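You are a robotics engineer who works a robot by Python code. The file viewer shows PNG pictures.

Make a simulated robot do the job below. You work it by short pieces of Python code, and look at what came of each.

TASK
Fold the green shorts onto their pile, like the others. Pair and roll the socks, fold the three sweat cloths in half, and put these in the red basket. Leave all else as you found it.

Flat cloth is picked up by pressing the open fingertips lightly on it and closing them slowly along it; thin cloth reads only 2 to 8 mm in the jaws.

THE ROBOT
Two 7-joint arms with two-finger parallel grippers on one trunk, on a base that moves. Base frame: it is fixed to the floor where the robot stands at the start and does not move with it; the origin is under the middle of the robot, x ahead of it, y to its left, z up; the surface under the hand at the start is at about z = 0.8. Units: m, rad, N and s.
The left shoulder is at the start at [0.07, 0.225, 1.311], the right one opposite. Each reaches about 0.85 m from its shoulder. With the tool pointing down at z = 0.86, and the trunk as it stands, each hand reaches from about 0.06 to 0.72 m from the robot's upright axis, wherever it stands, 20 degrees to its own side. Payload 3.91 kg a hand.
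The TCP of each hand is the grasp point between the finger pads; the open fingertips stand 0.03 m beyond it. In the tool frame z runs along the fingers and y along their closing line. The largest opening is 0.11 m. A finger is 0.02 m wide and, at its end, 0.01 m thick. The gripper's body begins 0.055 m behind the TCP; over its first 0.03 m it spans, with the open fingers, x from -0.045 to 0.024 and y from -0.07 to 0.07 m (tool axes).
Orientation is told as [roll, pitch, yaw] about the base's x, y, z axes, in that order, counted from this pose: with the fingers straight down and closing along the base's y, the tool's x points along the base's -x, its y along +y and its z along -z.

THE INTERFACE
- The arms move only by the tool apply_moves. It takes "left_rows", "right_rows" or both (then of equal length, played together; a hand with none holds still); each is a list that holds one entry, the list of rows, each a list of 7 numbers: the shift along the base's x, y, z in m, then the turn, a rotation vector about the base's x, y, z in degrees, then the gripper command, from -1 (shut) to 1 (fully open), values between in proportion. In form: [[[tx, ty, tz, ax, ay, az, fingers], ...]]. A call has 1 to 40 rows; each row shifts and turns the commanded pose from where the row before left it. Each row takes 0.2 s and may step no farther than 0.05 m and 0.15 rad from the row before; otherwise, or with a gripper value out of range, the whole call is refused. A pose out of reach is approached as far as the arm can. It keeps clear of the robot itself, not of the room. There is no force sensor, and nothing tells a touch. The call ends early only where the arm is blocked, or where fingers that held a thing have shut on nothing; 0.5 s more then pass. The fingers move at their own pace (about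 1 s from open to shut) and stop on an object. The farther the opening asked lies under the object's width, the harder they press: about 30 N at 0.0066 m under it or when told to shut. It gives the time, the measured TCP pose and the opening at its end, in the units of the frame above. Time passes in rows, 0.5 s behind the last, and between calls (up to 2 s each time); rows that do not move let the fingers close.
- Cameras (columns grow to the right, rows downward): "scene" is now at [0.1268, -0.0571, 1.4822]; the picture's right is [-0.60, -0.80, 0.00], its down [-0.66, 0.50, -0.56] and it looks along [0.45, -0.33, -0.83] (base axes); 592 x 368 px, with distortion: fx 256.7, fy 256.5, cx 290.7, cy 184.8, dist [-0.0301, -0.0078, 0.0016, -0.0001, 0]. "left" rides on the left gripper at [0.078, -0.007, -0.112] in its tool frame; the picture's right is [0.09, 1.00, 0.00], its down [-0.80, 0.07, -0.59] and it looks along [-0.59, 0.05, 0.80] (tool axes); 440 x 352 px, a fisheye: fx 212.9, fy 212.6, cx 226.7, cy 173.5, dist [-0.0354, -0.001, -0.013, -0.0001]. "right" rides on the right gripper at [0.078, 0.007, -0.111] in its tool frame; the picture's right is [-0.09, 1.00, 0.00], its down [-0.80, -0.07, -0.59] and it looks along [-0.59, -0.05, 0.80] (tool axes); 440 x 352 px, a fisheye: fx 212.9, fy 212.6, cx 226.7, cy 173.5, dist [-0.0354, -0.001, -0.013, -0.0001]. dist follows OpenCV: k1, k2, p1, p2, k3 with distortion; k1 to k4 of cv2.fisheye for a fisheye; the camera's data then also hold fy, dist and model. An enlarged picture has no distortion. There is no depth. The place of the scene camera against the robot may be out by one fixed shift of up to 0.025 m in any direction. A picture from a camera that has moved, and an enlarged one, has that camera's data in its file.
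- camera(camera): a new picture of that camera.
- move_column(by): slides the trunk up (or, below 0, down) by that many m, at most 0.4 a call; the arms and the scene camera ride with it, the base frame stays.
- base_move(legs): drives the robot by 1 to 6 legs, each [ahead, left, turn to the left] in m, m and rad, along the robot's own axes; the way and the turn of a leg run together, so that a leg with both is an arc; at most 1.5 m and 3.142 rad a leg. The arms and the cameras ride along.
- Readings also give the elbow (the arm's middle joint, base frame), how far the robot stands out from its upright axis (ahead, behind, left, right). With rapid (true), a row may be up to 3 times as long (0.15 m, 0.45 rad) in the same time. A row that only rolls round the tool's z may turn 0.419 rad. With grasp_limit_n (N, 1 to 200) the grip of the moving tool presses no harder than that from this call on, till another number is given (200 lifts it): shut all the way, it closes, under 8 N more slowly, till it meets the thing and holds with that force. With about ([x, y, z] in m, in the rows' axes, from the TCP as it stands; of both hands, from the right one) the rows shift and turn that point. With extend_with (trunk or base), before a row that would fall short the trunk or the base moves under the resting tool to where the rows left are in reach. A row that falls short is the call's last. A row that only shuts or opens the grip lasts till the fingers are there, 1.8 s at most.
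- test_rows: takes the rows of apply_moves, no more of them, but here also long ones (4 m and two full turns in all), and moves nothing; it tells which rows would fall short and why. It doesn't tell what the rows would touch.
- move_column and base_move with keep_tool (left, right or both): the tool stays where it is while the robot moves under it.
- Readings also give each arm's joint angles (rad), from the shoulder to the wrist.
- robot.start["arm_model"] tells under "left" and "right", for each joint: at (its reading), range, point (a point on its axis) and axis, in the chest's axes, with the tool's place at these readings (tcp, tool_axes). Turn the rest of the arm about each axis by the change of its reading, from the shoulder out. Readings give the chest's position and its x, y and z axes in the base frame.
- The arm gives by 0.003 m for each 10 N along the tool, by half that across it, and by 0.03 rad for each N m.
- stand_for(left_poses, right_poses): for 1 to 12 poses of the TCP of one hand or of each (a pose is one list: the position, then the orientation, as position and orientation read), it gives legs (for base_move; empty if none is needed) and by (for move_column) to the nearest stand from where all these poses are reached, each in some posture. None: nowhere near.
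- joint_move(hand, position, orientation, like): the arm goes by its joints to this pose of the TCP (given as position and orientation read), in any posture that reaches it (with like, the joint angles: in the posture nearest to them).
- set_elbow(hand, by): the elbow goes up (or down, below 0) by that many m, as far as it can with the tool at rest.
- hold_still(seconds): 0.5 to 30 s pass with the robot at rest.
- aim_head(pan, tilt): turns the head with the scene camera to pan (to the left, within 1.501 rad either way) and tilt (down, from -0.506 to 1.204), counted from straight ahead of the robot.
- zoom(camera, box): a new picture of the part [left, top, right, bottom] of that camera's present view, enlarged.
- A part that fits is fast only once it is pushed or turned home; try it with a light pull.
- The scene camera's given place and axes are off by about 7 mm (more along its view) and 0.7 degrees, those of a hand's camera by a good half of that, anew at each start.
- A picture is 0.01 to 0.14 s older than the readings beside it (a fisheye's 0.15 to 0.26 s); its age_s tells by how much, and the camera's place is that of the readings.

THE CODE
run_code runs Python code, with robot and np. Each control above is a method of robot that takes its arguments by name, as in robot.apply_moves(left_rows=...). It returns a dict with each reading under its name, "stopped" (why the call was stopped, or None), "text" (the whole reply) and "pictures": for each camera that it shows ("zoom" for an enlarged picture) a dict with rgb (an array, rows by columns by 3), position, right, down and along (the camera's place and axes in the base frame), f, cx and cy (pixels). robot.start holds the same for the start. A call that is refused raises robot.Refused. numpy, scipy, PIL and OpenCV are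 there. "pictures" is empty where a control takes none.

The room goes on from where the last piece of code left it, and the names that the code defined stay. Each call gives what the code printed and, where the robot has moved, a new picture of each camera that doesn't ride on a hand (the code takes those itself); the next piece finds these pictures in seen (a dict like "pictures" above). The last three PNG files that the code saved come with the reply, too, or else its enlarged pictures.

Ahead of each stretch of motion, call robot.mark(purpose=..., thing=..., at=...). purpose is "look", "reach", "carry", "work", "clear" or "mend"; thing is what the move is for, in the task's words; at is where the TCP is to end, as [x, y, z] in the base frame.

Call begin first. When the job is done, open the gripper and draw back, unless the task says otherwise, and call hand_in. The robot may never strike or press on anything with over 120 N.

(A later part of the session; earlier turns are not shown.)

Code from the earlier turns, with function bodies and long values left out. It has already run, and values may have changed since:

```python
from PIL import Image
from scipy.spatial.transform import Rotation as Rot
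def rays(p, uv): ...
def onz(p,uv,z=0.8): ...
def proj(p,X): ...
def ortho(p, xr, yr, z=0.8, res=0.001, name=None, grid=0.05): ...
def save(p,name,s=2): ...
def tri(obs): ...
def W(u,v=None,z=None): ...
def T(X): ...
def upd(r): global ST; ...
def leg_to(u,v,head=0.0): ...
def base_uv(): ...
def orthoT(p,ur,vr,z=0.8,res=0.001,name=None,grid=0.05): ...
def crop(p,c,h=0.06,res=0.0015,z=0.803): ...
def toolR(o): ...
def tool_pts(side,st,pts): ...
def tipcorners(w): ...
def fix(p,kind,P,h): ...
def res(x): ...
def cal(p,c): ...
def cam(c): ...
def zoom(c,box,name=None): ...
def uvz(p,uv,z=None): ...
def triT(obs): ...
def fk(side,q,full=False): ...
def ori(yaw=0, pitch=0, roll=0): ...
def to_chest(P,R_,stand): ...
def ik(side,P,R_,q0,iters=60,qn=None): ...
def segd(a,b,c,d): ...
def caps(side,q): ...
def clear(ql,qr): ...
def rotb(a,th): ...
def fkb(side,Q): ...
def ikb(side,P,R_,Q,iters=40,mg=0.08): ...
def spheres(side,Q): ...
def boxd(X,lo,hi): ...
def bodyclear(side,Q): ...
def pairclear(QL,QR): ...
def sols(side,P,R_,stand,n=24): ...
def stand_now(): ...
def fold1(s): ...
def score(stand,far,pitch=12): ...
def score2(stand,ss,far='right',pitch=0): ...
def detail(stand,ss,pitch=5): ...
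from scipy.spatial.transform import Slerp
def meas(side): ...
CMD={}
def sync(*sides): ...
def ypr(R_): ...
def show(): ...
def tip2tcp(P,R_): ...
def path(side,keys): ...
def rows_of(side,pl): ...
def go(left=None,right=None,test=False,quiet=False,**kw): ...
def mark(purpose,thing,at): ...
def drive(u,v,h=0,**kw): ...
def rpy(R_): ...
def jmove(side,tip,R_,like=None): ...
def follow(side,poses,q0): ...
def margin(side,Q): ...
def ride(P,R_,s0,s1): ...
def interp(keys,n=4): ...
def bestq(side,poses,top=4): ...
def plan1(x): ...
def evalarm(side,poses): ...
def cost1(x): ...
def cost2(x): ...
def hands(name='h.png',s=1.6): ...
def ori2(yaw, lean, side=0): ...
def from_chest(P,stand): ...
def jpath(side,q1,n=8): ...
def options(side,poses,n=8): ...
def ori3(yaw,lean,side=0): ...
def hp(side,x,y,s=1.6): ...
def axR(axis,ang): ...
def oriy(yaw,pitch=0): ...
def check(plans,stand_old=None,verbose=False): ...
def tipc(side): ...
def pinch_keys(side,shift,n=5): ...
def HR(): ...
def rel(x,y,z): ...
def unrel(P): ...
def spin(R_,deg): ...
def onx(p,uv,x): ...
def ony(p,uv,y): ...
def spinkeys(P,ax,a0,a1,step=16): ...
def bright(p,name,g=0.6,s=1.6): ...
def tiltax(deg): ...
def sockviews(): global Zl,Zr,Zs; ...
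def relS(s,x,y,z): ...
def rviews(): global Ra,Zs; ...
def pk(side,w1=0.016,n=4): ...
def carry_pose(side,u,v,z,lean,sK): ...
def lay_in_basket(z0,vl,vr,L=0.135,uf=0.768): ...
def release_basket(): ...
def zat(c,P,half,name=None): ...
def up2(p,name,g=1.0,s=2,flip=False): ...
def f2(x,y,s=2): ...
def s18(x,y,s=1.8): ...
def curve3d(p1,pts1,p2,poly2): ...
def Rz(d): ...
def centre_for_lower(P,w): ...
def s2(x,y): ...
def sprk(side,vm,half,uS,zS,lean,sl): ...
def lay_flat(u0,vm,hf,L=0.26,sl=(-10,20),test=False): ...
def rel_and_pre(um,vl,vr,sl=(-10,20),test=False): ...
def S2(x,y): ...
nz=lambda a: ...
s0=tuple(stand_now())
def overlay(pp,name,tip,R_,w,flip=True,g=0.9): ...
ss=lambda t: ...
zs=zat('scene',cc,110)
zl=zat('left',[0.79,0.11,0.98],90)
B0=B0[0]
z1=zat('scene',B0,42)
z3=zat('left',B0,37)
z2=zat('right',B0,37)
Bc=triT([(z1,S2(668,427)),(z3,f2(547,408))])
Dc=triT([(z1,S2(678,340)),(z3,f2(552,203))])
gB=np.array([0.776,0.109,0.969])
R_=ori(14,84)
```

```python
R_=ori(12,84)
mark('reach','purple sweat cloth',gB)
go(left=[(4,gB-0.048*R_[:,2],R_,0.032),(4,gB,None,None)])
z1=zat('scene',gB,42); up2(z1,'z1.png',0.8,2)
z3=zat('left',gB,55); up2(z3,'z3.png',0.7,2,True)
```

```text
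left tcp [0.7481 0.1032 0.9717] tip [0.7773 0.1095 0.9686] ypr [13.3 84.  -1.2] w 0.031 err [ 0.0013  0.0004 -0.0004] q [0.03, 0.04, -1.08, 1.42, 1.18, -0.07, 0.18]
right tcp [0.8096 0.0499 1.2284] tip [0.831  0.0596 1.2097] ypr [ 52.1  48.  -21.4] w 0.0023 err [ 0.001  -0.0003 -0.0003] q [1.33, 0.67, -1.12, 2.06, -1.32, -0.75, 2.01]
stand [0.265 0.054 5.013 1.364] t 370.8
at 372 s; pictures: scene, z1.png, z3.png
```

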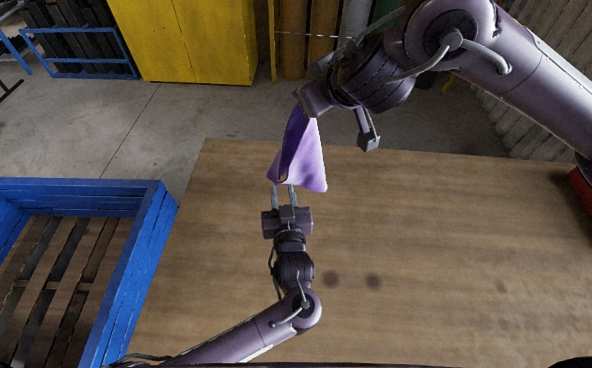

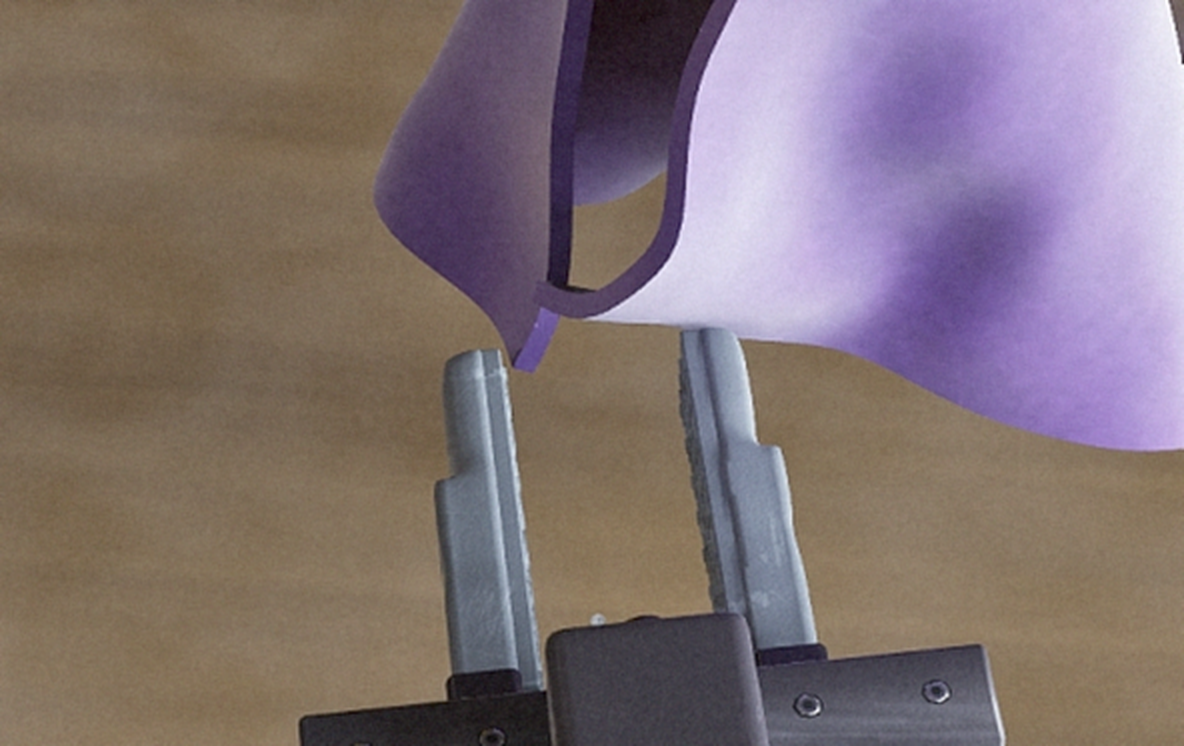

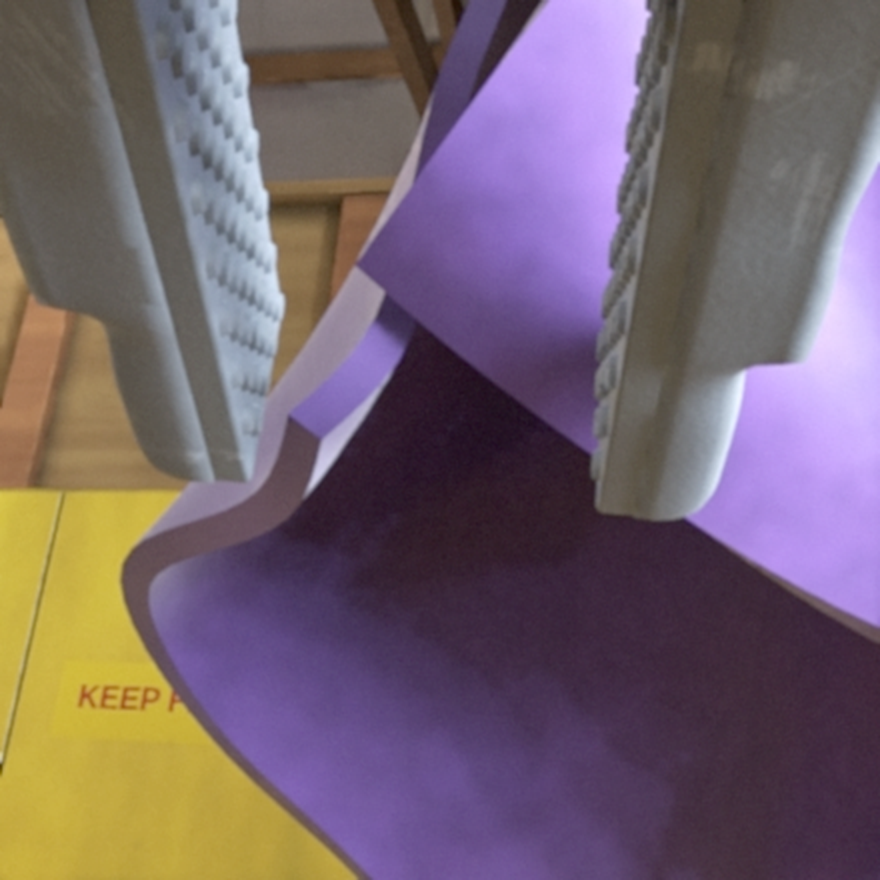

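```python
Bc=triT([(z1,S2(524,368)),(z3,f2(303,426))]); Dc=triT([(z1,S2(537,295)),(z3,f2(357,264))]); print(Bc,Dc)
Pm,Rm_=meas('left'); tp=Pm+.03*Rm_[:,2]
tf=lambda X:((np.array(X)-tp)@Rm_).round(4)
print('B',tf(Bc[0]),'D',tf(Dc[0]))
print('B lower edge',tf(curve3d(z3,[f2(*q) for q in [(290,418),(280,470),(250,505),(190,525),(135,555)]],z1,[S2(*q) for q in [(513,366),(500,335),(475,300),(440,272),(395,238),(375,200)]])))
print('D lower edge',tf(curve3d(z3,[f2(*q) for q in [(357,264),(420,325),(500,388),(590,455),(700,530),(800,595)]],z1,[S2(*q) for q in [(535,305),(580,319),(680,328),(760,340),(840,350),(900,378),(1000,422),(1100,447)]])))
z1=zat('scene',gB,42); up2(z1,'z1.png',0.8,2)
z3=zat('left',gB,55); up2(z3,'z3.png',0.7,2,True)
```

```text
(array([0.7764, 0.1221, 0.9682]), [0.0007, 0.0007]) (array([0.7789, 0.1196, 0.9875]), [0.0008, 0.0008])
B [0.0001 0.0125 0.0019] D [-0.0192  0.0095  0.0017]
B lower edge [[-0.0035  0.0155  0.0073]
 [-0.0004  0.0166  0.013 ]
 [-0.      0.0204  0.0211]
 [-0.0014  0.0285  0.0305]
 [-0.003   0.0364  0.044 ]]
D lower edge [[-0.0182  0.0097  0.0003]
 [-0.0126  0.0032  0.0022]
 [-0.0072 -0.0056  0.0042]
 [-0.0018 -0.0149  0.0068]
 [ 0.0044 -0.026   0.0088]
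 [ 0.0096 -0.036   0.0103]]
at 375 s; pictures: z1.png, z3.png
```

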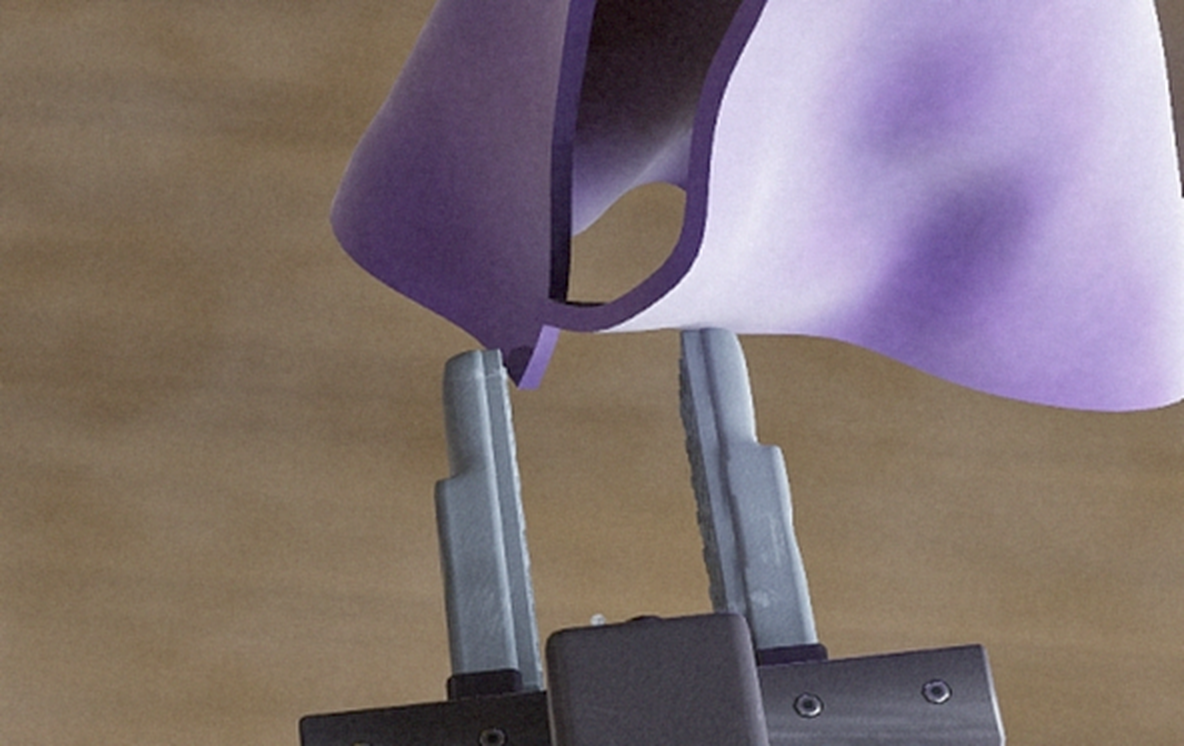

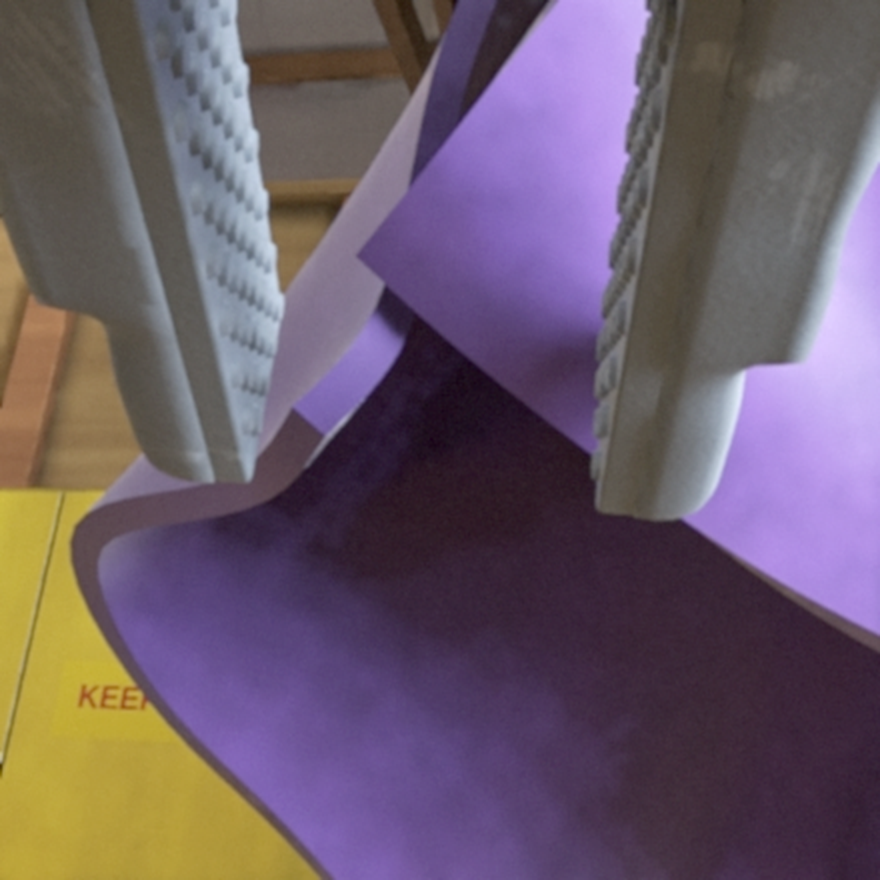

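```python
Rr=R_@Rot.from_euler('z',30,degrees=True).as_matrix()
gB2=gB-0.002*Rr[:,0]
mark('reach','purple sweat cloth',gB2)
go(left=[(4,gB2,Rr,None),(2,None,None,None)])
z1=zat('scene',gB,42); up2(z1,'z1.png',0.8,2)
z3=zat('left',gB,55); up2(z3,'z3.png',0.7,2,True)
```

```text
left tcp [0.7483 0.1017 0.9736] tip [0.7775 0.1081 0.9705] ypr [-67.6  59.2  78.2] w 0.031 err [ 0.0011 -0.0001 -0.0003] q [0.09, 0.07, -1.17, 1.4, 1.26, -0.15, -0.3]
right tcp [0.8096 0.0499 1.2285] tip [0.831  0.0596 1.2098] ypr [ 52.1  48.  -21.4] w 0.0023 err [ 0.001  -0.0003 -0.0002] q [1.33, 0.67, -1.12, 2.06, -1.32, -0.75, 2.01]
stand [0.265 0.054 5.013 1.364] t 375.9
at 376 s; pictures: scene, z1.png, z3.png
```

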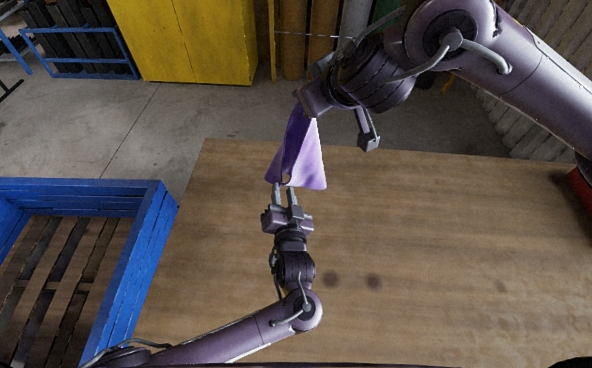

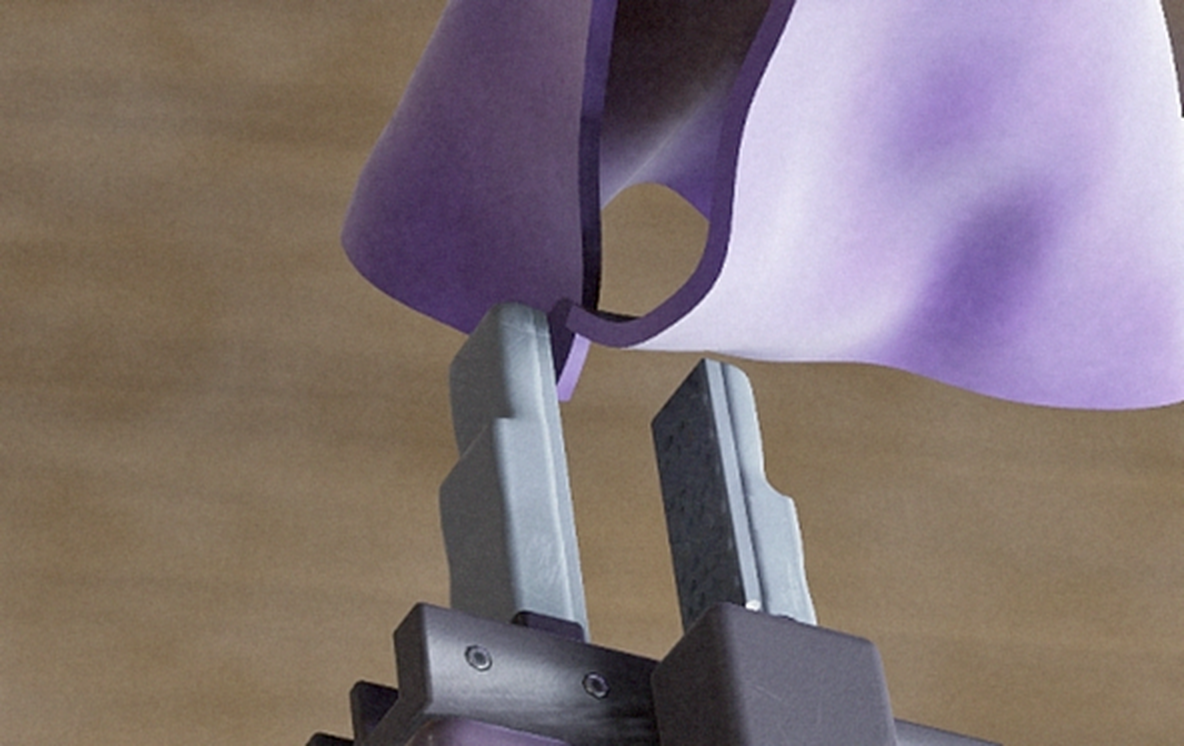

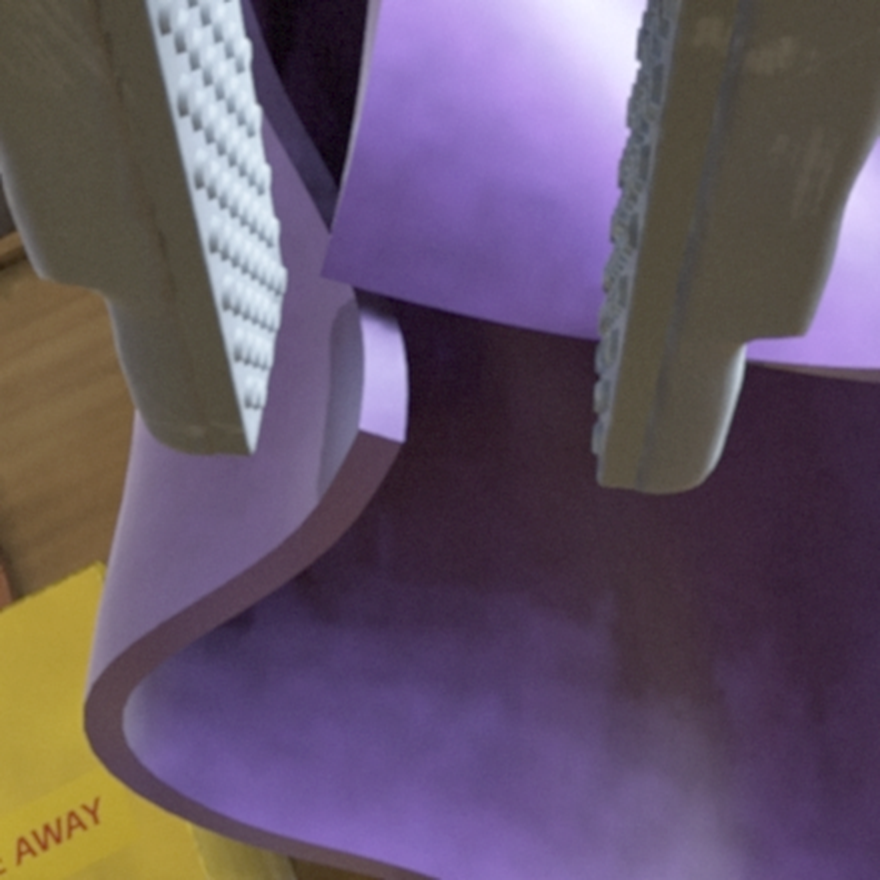

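```python
Pm,Rm_=meas('left'); tp=Pm+.03*Rm_[:,2]
Bc=triT([(z1,S2(563,400)),(z3,f2(381,436))]); Dc=triT([(z1,S2(567,312)),(z3,f2(323,274))]); print(Bc,Dc)
print('B',tf(Bc[0]),'D',tf(Dc[0]))
print('B lower edge',tf(curve3d(z3,[f2(*q) for q in [(358,432),(335,485),(290,540),(230,582),(150,630),(90,700)]],z1,[S2(*q) for q in [(557,400),(520,362),(470,332),(420,308),(370,280),(343,240)]])))
print('D lower edge',tf(curve3d(z3,[f2(*q) for q in [(323,274),(400,300),(500,325),(590,338),(750,362),(870,372)]],z1,[S2(*q) for q in [(565,322),(620,348),(700,355),(780,362),(880,364),(950,382),(1050,403),(1150,408)]])))
z1=zat('scene',gB,42); up2(z1,'z1.png',0.8,2)
z3=zat('left',gB,55); up2(z3,'z3.png',0.7,2,True)
```

```text
(array([0.7708, 0.1143, 0.9678]), [0.0005, 0.0005]) (array([0.7759, 0.1133, 0.9877]), [0.0001, 0.0001])
B [ 0.0065  0.0049 -0.0049] D [-0.012   0.0134 -0.0022]
B lower edge [[ 0.0061  0.0076 -0.0039]
 [ 0.0085  0.0099  0.0026]
 [ 0.0116  0.0141  0.009 ]
 [ 0.0142  0.0202  0.0145]
 [ 0.0175  0.0286  0.021 ]
 [ 0.0215  0.0359  0.0324]]
D lower edge [[-0.011   0.0133 -0.0037]
 [-0.0091  0.0055 -0.0031]
 [-0.0079 -0.0046 -0.0018]
 [-0.0083 -0.0136 -0.0001]
 [-0.009  -0.0299  0.0032]
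 [-0.0103 -0.0424  0.0056]]
at 376 s; pictures: z1.png, z3.png
```

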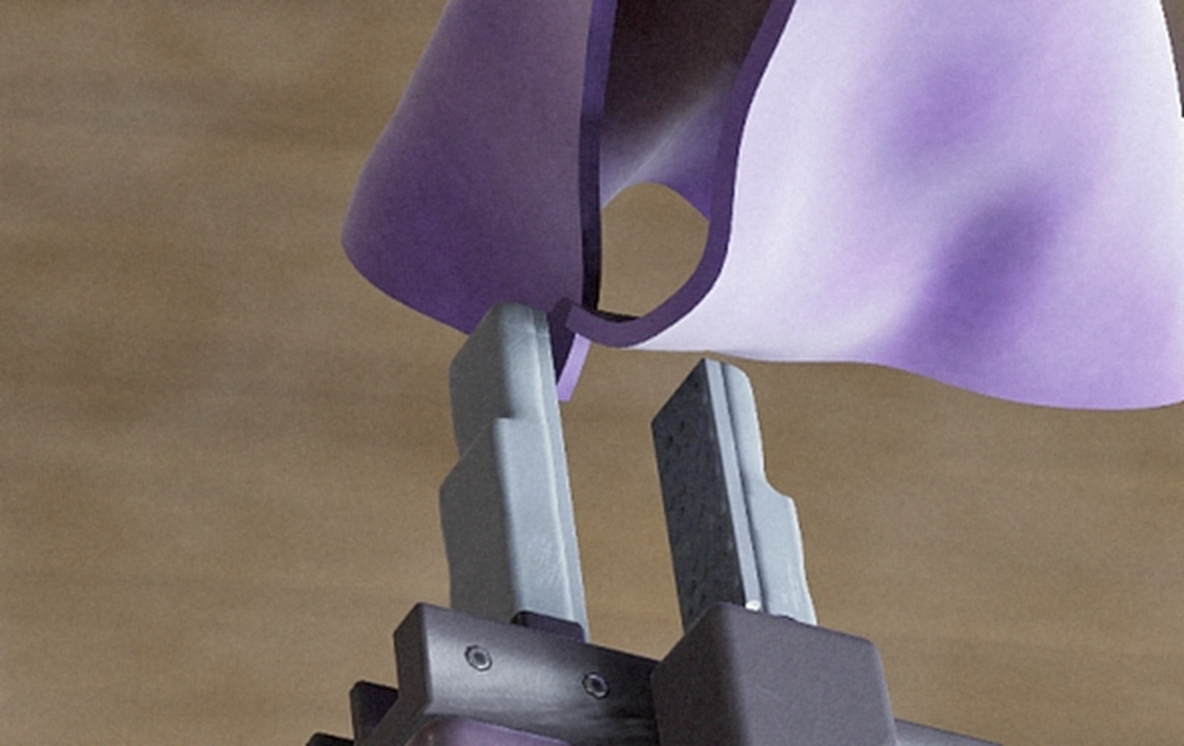

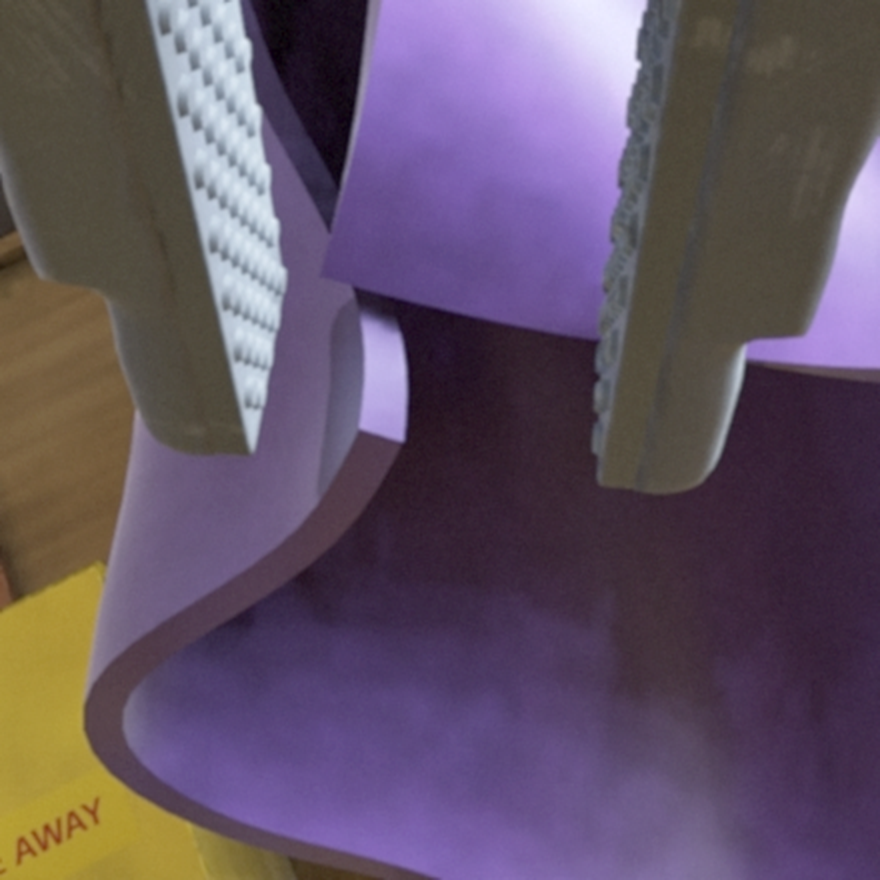

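```python
gB3=gB2+Rr@np.array([0.0058,0.007,0.004])
mark('reach','purple sweat cloth',gB3)
go(left=[(2,gB2+Rr@np.array([0.0058,0.006,0.0]),None,None),(2,gB3,None,None),(1,None,None,None)])
z1=zat('scene',gB,42); up2(z1,'z1.png',0.8,2)
z3=zat('left',gB,55); up2(z3,'z3.png',0.7,2,True)
```

```text
left tcp [0.7498 0.1113 0.9716] tip [0.779  0.1176 0.9685] ypr [-67.6  59.3  78.2] w 0.031 err [ 0.0007 -0.0001 -0.0003] q [0.09, 0.09, -1.16, 1.41, 1.24, -0.16, -0.29]
right tcp [0.8097 0.0499 1.2284] tip [0.8311 0.0595 1.2097] ypr [ 52.1  48.  -21.4] w 0.0023 err [ 0.0011 -0.0004 -0.0003] q [1.33, 0.67, -1.12, 2.06, -1.32, -0.75, 2.01]
stand [0.265 0.054 5.013 1.364] t 377.1
at 379 s; pictures: scene, z1.png, z3.png
```

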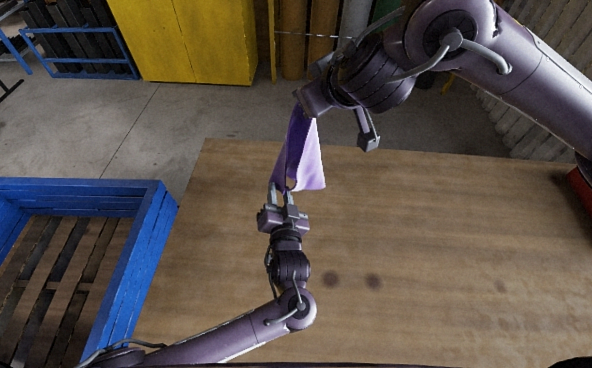

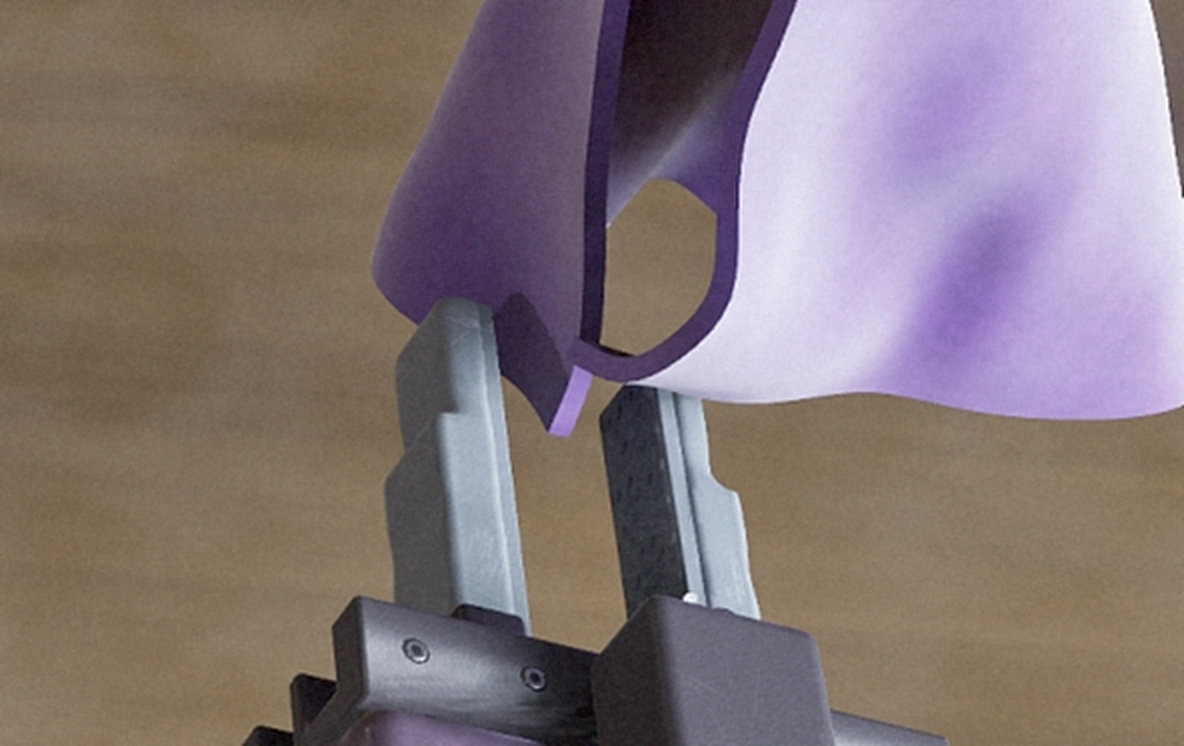

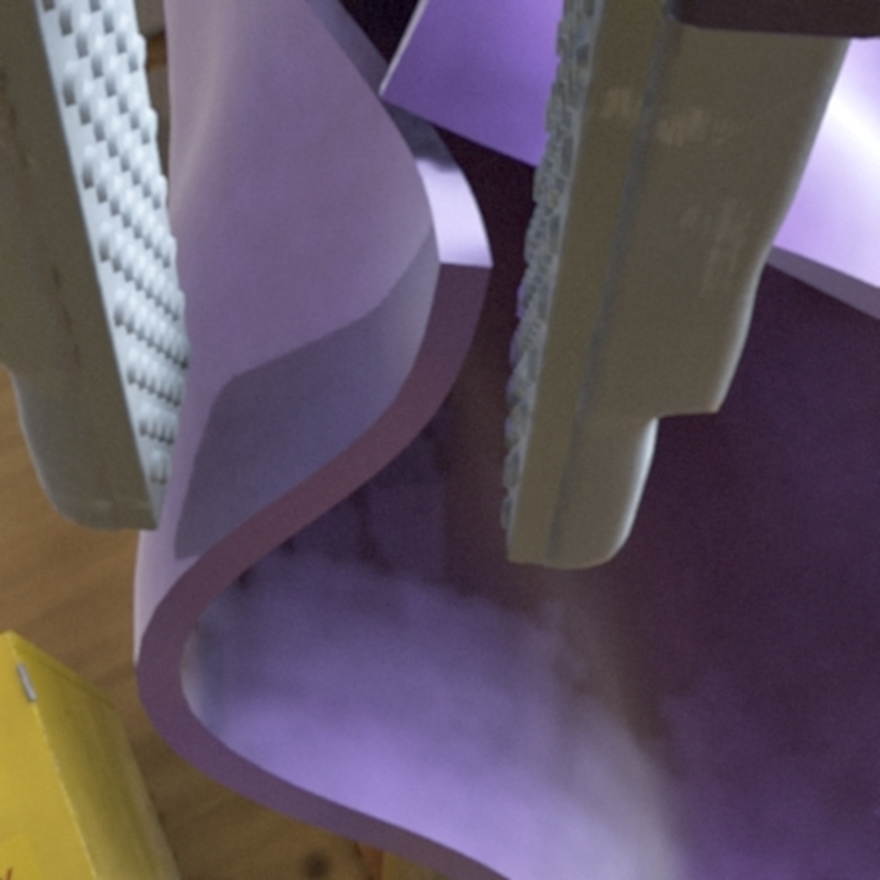

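```python
Pm,Rm_=meas('left'); tp=Pm+.03*Rm_[:,2]
Bc=triT([(z1,S2(559,435)),(z3,f2(466,265))]); Dc=triT([(z1,S2(574,350)),(z3,f2(381,96))])
b_=tf(Bc[0]); d_=tf(Dc[0]); print('B',b_,Bc[1],'D',d_,Dc[1])
if b_[2]<-0.012 and b_[0]>-0.005 and d_[0]<-0.013:
    mark('work','purple sweat cloth',gB3)
    go(left=[(1,gB3+Rr@np.array([0,0.003,0]),None,0.022),(1,None,None,0)])
z1=zat('scene',gB,42); up2(z1,'z1.png',0.8,2)
z3=zat('left',gB,55); up2(z3,'z3.png',0.7,2,True)
```

```text
B [-0.0057 -0.0033 -0.0231] [0.0059, 0.0059] D [-0.0256  0.005  -0.0221] [0.0053, 0.0053]
at 380 s; pictures: z1.png, z3.png
```

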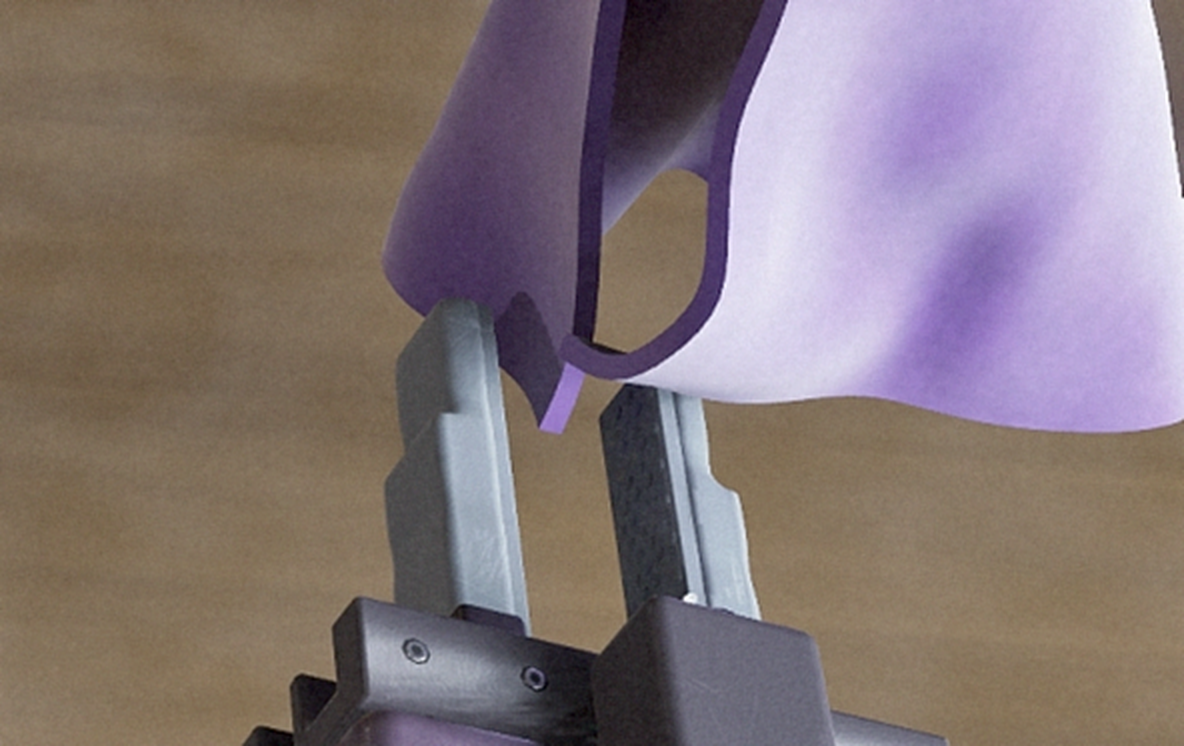

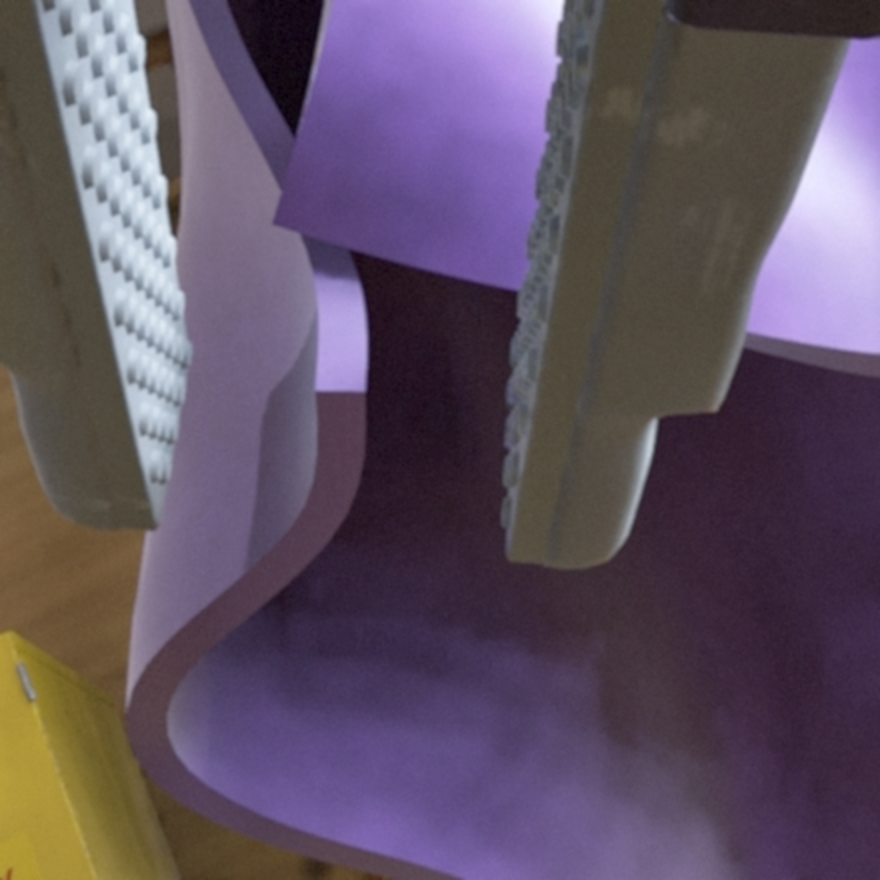

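```python
mark('work','purple sweat cloth',gB3)
go(left=[(1,gB3+Rr@np.array([0,0.001,0.003]),None,0.024),(1,None,None,0)])
z1=zat('scene',gB,42); up2(z1,'z1.png',0.8,2)
z3=zat('left',gB,55); up2(z3,'z3.png',0.7,2,True)
```

```text
left tcp [0.7528 0.1129 0.9719] tip [0.7819 0.1192 0.9687] ypr [-67.5  59.2  78.1] w 0.0026 err [ 0.0009  0.     -0.0002] q [0.1, 0.09, -1.16, 1.41, 1.24, -0.16, -0.29]
right tcp [0.8095 0.0499 1.2285] tip [0.8309 0.0596 1.2098] ypr [ 52.1  48.  -21.4] w 0.0023 err [ 0.0009 -0.0004 -0.0002] q [1.33, 0.67, -1.12, 2.06, -1.32, -0.75, 2.01]
stand [0.265 0.054 5.013 1.364] t 380.8
at 382 s; pictures: scene, z1.png, z3.png
```

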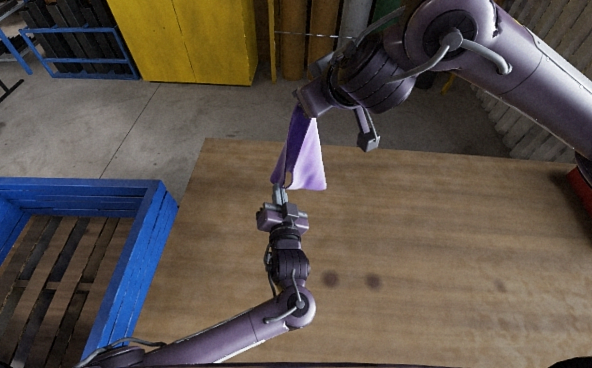

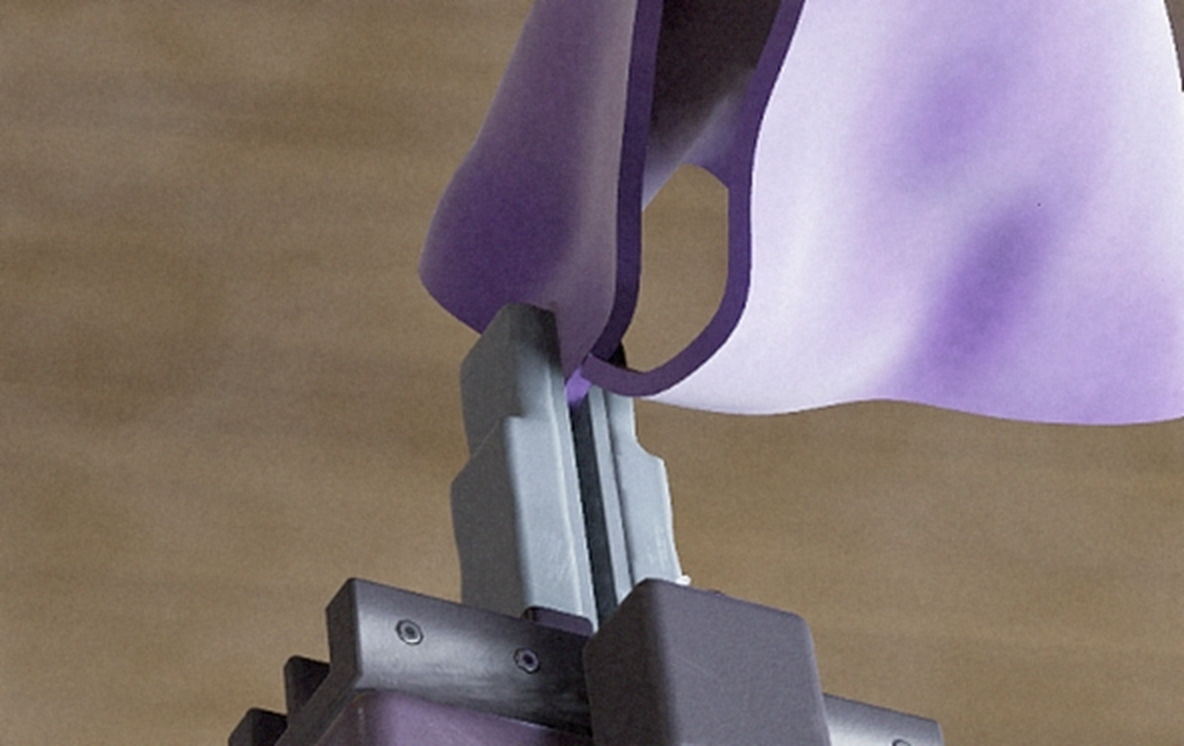

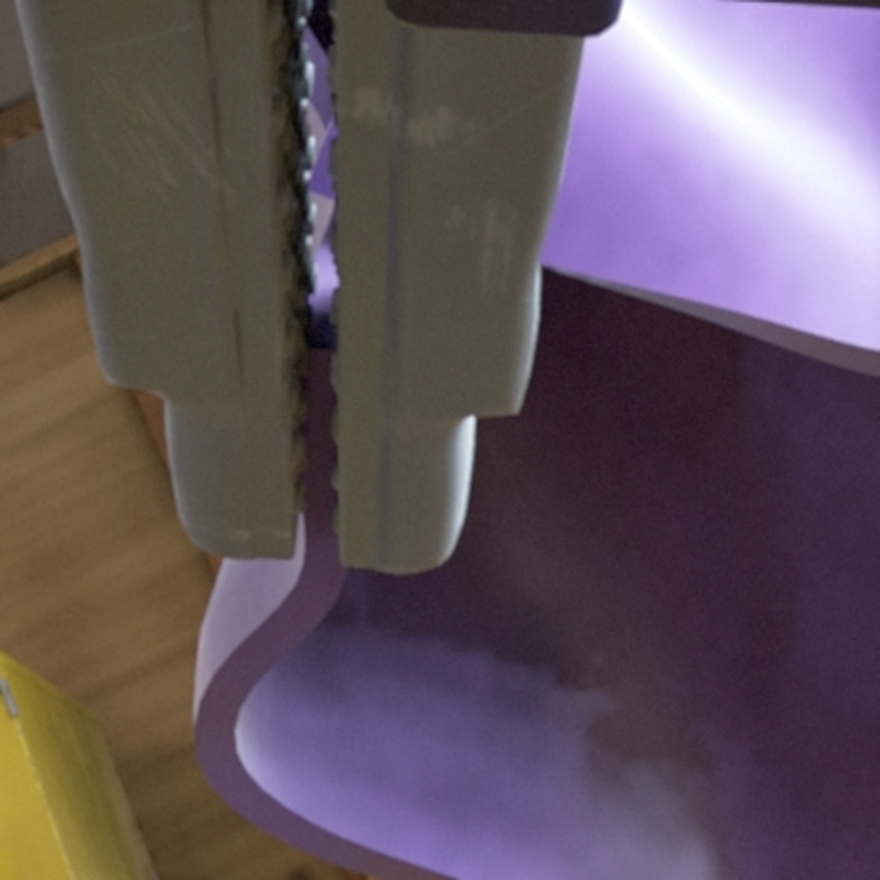

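```python
L0=tipc('left'); R0=tipc('right'); m0=(L0+R0)/2; d0=R0-L0; print(np.linalg.norm(d0))
vm=0.06; hf=0.126; m1=np.array([0.89,vm,1.13]); d1=np.array([0,-2*hf,0.])
RLe=ori3(-90,30,-12); RRe=ori3(90,25,48)
sL=Slerp([0,1],Rot.from_matrix([CMD['left'][1],RLe])); sR=Slerp([0,1],Rot.from_matrix([CMD['right'][1],RRe]))
print(np.degrees(Rot.from_matrix(RLe@CMD['left'][1].T).magnitude()))
n=19; kL=[];kR=[]
es=lambda t:0.6*t+0.4*ss(t)
for i in range(1,n+1):
    t=es(i/n); d=nz(nz(d0)*(1-t)+nz(d1)*t); ln=np.linalg.norm(d0)*(1-t)+2*hf*t-0.012*np.sin(np.pi*t); m=m0+(m1-m0)*t
    kL.append((1,m-d*ln/2,sL(t).as_matrix(),None)); kR.append((1,m+d*ln/2,sR(t).as_matrix(),None))
    if i%3==0: print(kL[-1][1].round(3),kR[-1][1].round(3),(kL[-1][2].T@d).round(2),(kR[-1][2].T@-d).round(2))
print(go(left=kL,right=kR,test=True))
o=check({'left':[(k[1],k[2],s0) for k in kL[3::3]]+[([0.86,vm+hf,1.0],ori3(-90,33,-10),s0),([0.61,vm+hf,0.812],ori3(-90,42,-10),s0)],'right':[(k[1],k[2],s0) for k in kR[3::3]]+[([0.86,vm-hf,1.0],ori3(90,28,44),s0),([0.61,vm-hf,0.812],ori3(90,32,38),s0)]})
```

```text
0.25294819943215013
82.72292128591327
[0.793 0.13  0.981] [0.839 0.042 1.208] [-0.97  0.24 -0.03] [0.53 0.62 0.58]
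[0.809 0.147 1.001] [0.85  0.015 1.201] [-0.98  0.18 -0.1 ] [0.3  0.69 0.65]
[0.829 0.166 1.031] [ 0.861 -0.015  1.186] [-0.99  0.06 -0.1 ] [-0.03  0.67  0.74]
[0.851 0.18  1.067] [ 0.871 -0.04   1.165] [-1.   -0.04 -0.02] [-0.35  0.5   0.79]
[0.871 0.186 1.1  ] [ 0.88  -0.056  1.146] [-0.99 -0.06  0.1 ] [-0.56  0.26  0.79]
[0.886 0.186 1.124] [ 0.888 -0.064  1.133] [-0.98 -0.02  0.19] [-0.65  0.05  0.75]
left_rows 19 max step 0.017 m 0.091 rad
right_rows 19 max step 0.013 m 0.060 rad
every row is in reach
True
   left err 0.000 margin 0.03 body 0.041 [ 0.35  0.85 -1.69  1.86  0.61 -0.68 -0.51]   right err 0.000 margin 0.32 body 0.103 [ 0.31  1.13 -1.54  1.82  0.21 -0.05 -0.09] pair 0.187
at 382 s; pictures: scene
```

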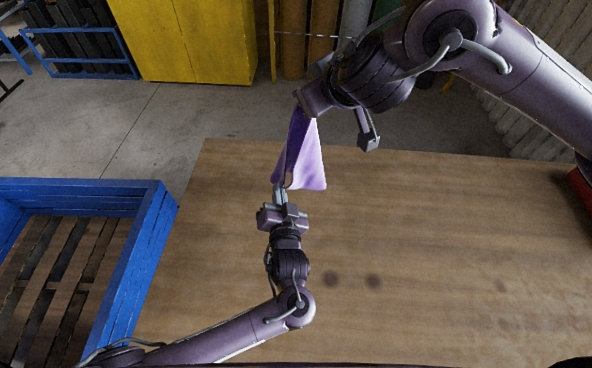

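```python
mark('work','purple sweat cloth',kL[-1][1])
go(left=kL,right=kR)
ph=hands('h.png')
p=cam('scene'); bright(p,'s.png',0.9,2)
pz=zoom('scene',[225,85,385,200],'z.png')
```

```text
left tcp [0.8768 0.1922 1.1553] tip [0.8915 0.186  1.1299] ypr [-95.9  10.5  30.6] w 0.0026 err [ 0.0015 -0.     -0.0001] q [1.1, 0.46, -0.78, 1.49, -1.47, -0.65, 0.51]
right tcp [ 0.8824 -0.0879  1.1484] tip [ 0.8911 -0.0656  1.1302] ypr [115.1  42.1 -35.1] w 0.0023 err [0.0009 0.0004 0.0002] q [1.16, 1.03, -1.14, 1.56, -0.89, 0.34, 0.43]
stand [0.265 0.054 5.013 1.364] t 386.3
at 388 s; pictures: scene, h.png, s.png, z.png
```

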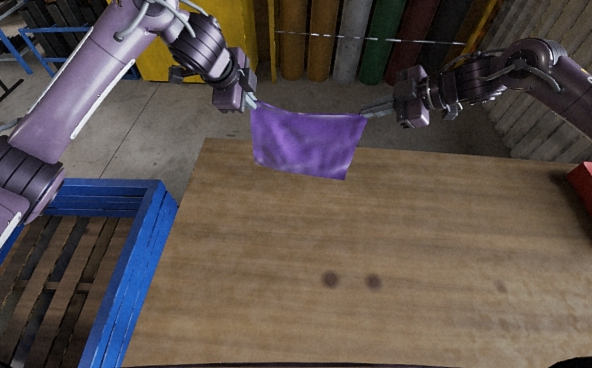

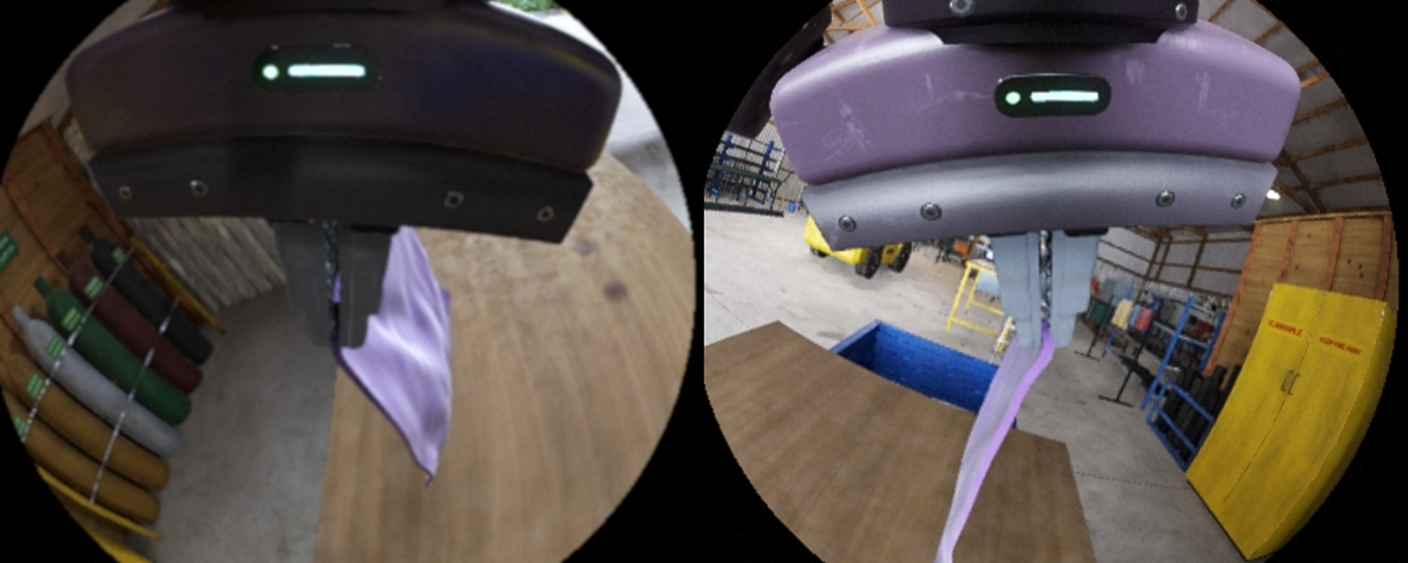

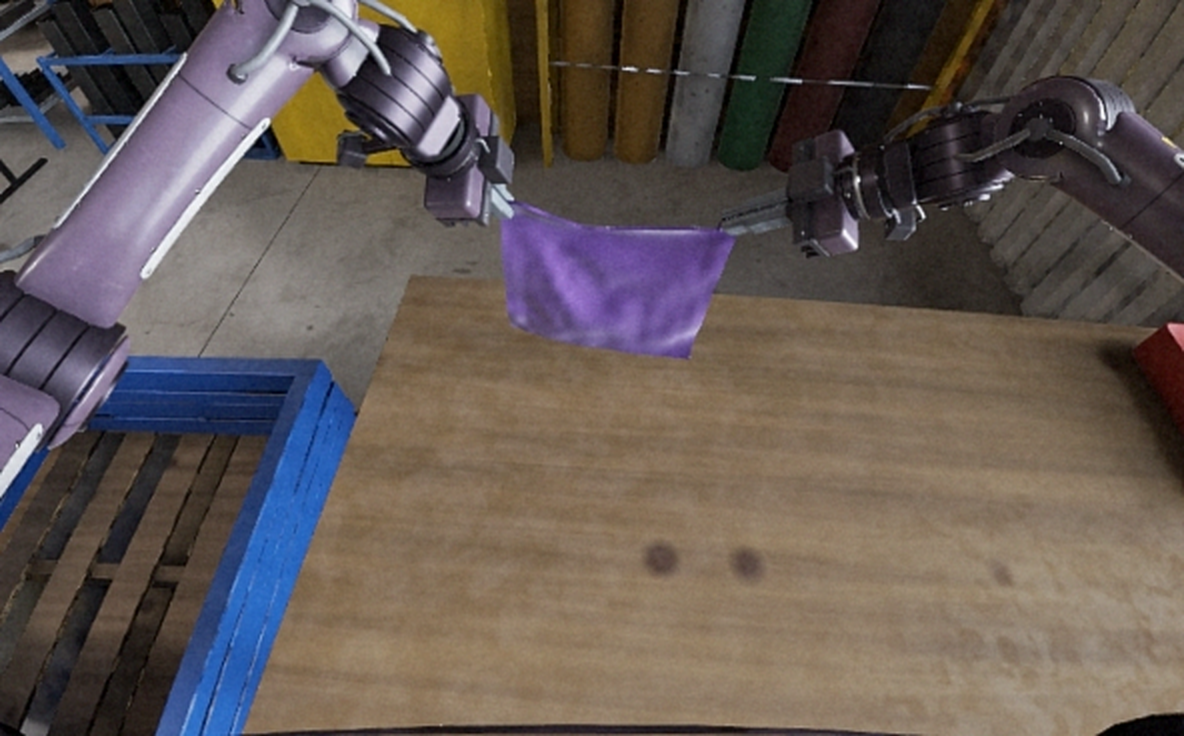

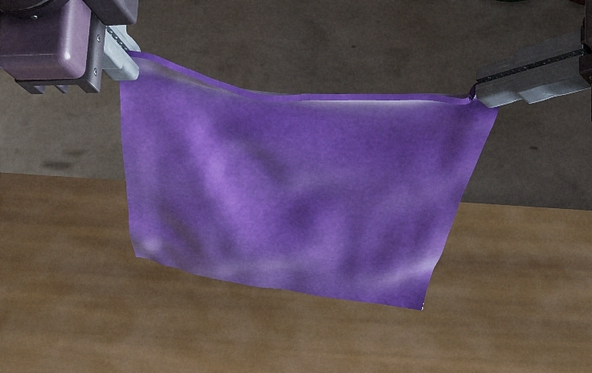

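```python
print(triT([(ph[0],hp('left',429,486)),(pz,(135,256))]),triT([(ph[0],hp('left',450,293)),(pz,(422,309))]))
u0=0.89; L=0.25; hf=0.128
prof=[(3,u0-0.012,0.80+L+0.012,0.0),(3,u0-0.06,0.80+L-0.055,0.2),(3,u0-0.135,0.80+L-0.125,0.45),(3,u0-0.21,0.86,0.8),(4,u0-L-0.04,0.813,1.0)]
kL=[(n,[u,vm+hf,z],ori3(-90,30+12*t,-12+2*t),None) for n,u,z,t in prof]
kR=[(n,[u,vm-hf,z],ori3(90,25+8*t,48-12*t),None) for n,u,z,t in prof]
c=np.array([[xx,yy,zz] for xx in(-0.045,0.024) for yy in(-0.07,0.07) for zz in(-0.085,-0.115)]); print((np.array(kR[-1][1])+c@kR[-1][2].T)[:,2].min())
assert go(left=kL,right=kR,test=True)
mark('work','purple sweat cloth',kL[-1][1])
go(left=kL,right=kR)
ph=hands('h.png')
p=cam('scene'); bright(p,'s.png',0.9,2)
```

```text
(array([0.9149, 0.2021, 0.8946]), [0.0063, 0.0063]) (array([ 0.8716, -0.0662,  0.8927]), [0.0008, 0.0008])
0.8207166640388109
left_rows 16 max step 0.036 m 0.025 rad
right_rows 16 max step 0.035 m 0.029 rad
every row is in reach
left tcp [0.5806 0.1935 0.8352] tip [0.6004 0.1882 0.8133] ypr [-96.8   7.7  42.6] w 0.0026 err [0.0004 0.0003 0.0002] q [0.26, 0.87, -1.62, 1.88, 0.63, -0.65, -0.57]
right tcp [ 0.5872 -0.0853  0.8339] tip [ 0.6006 -0.0676  0.8136] ypr [111.8  29.5 -39.1] w 0.0023 err [0.0005 0.0003 0.0005] q [0.28, 1.14, -1.54, 1.86, 0.27, -0.1, -0.14]
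stand [0.265 0.054 5.013 1.364] t 391.2
at 391 s; pictures: scene, h.png, s.png
```

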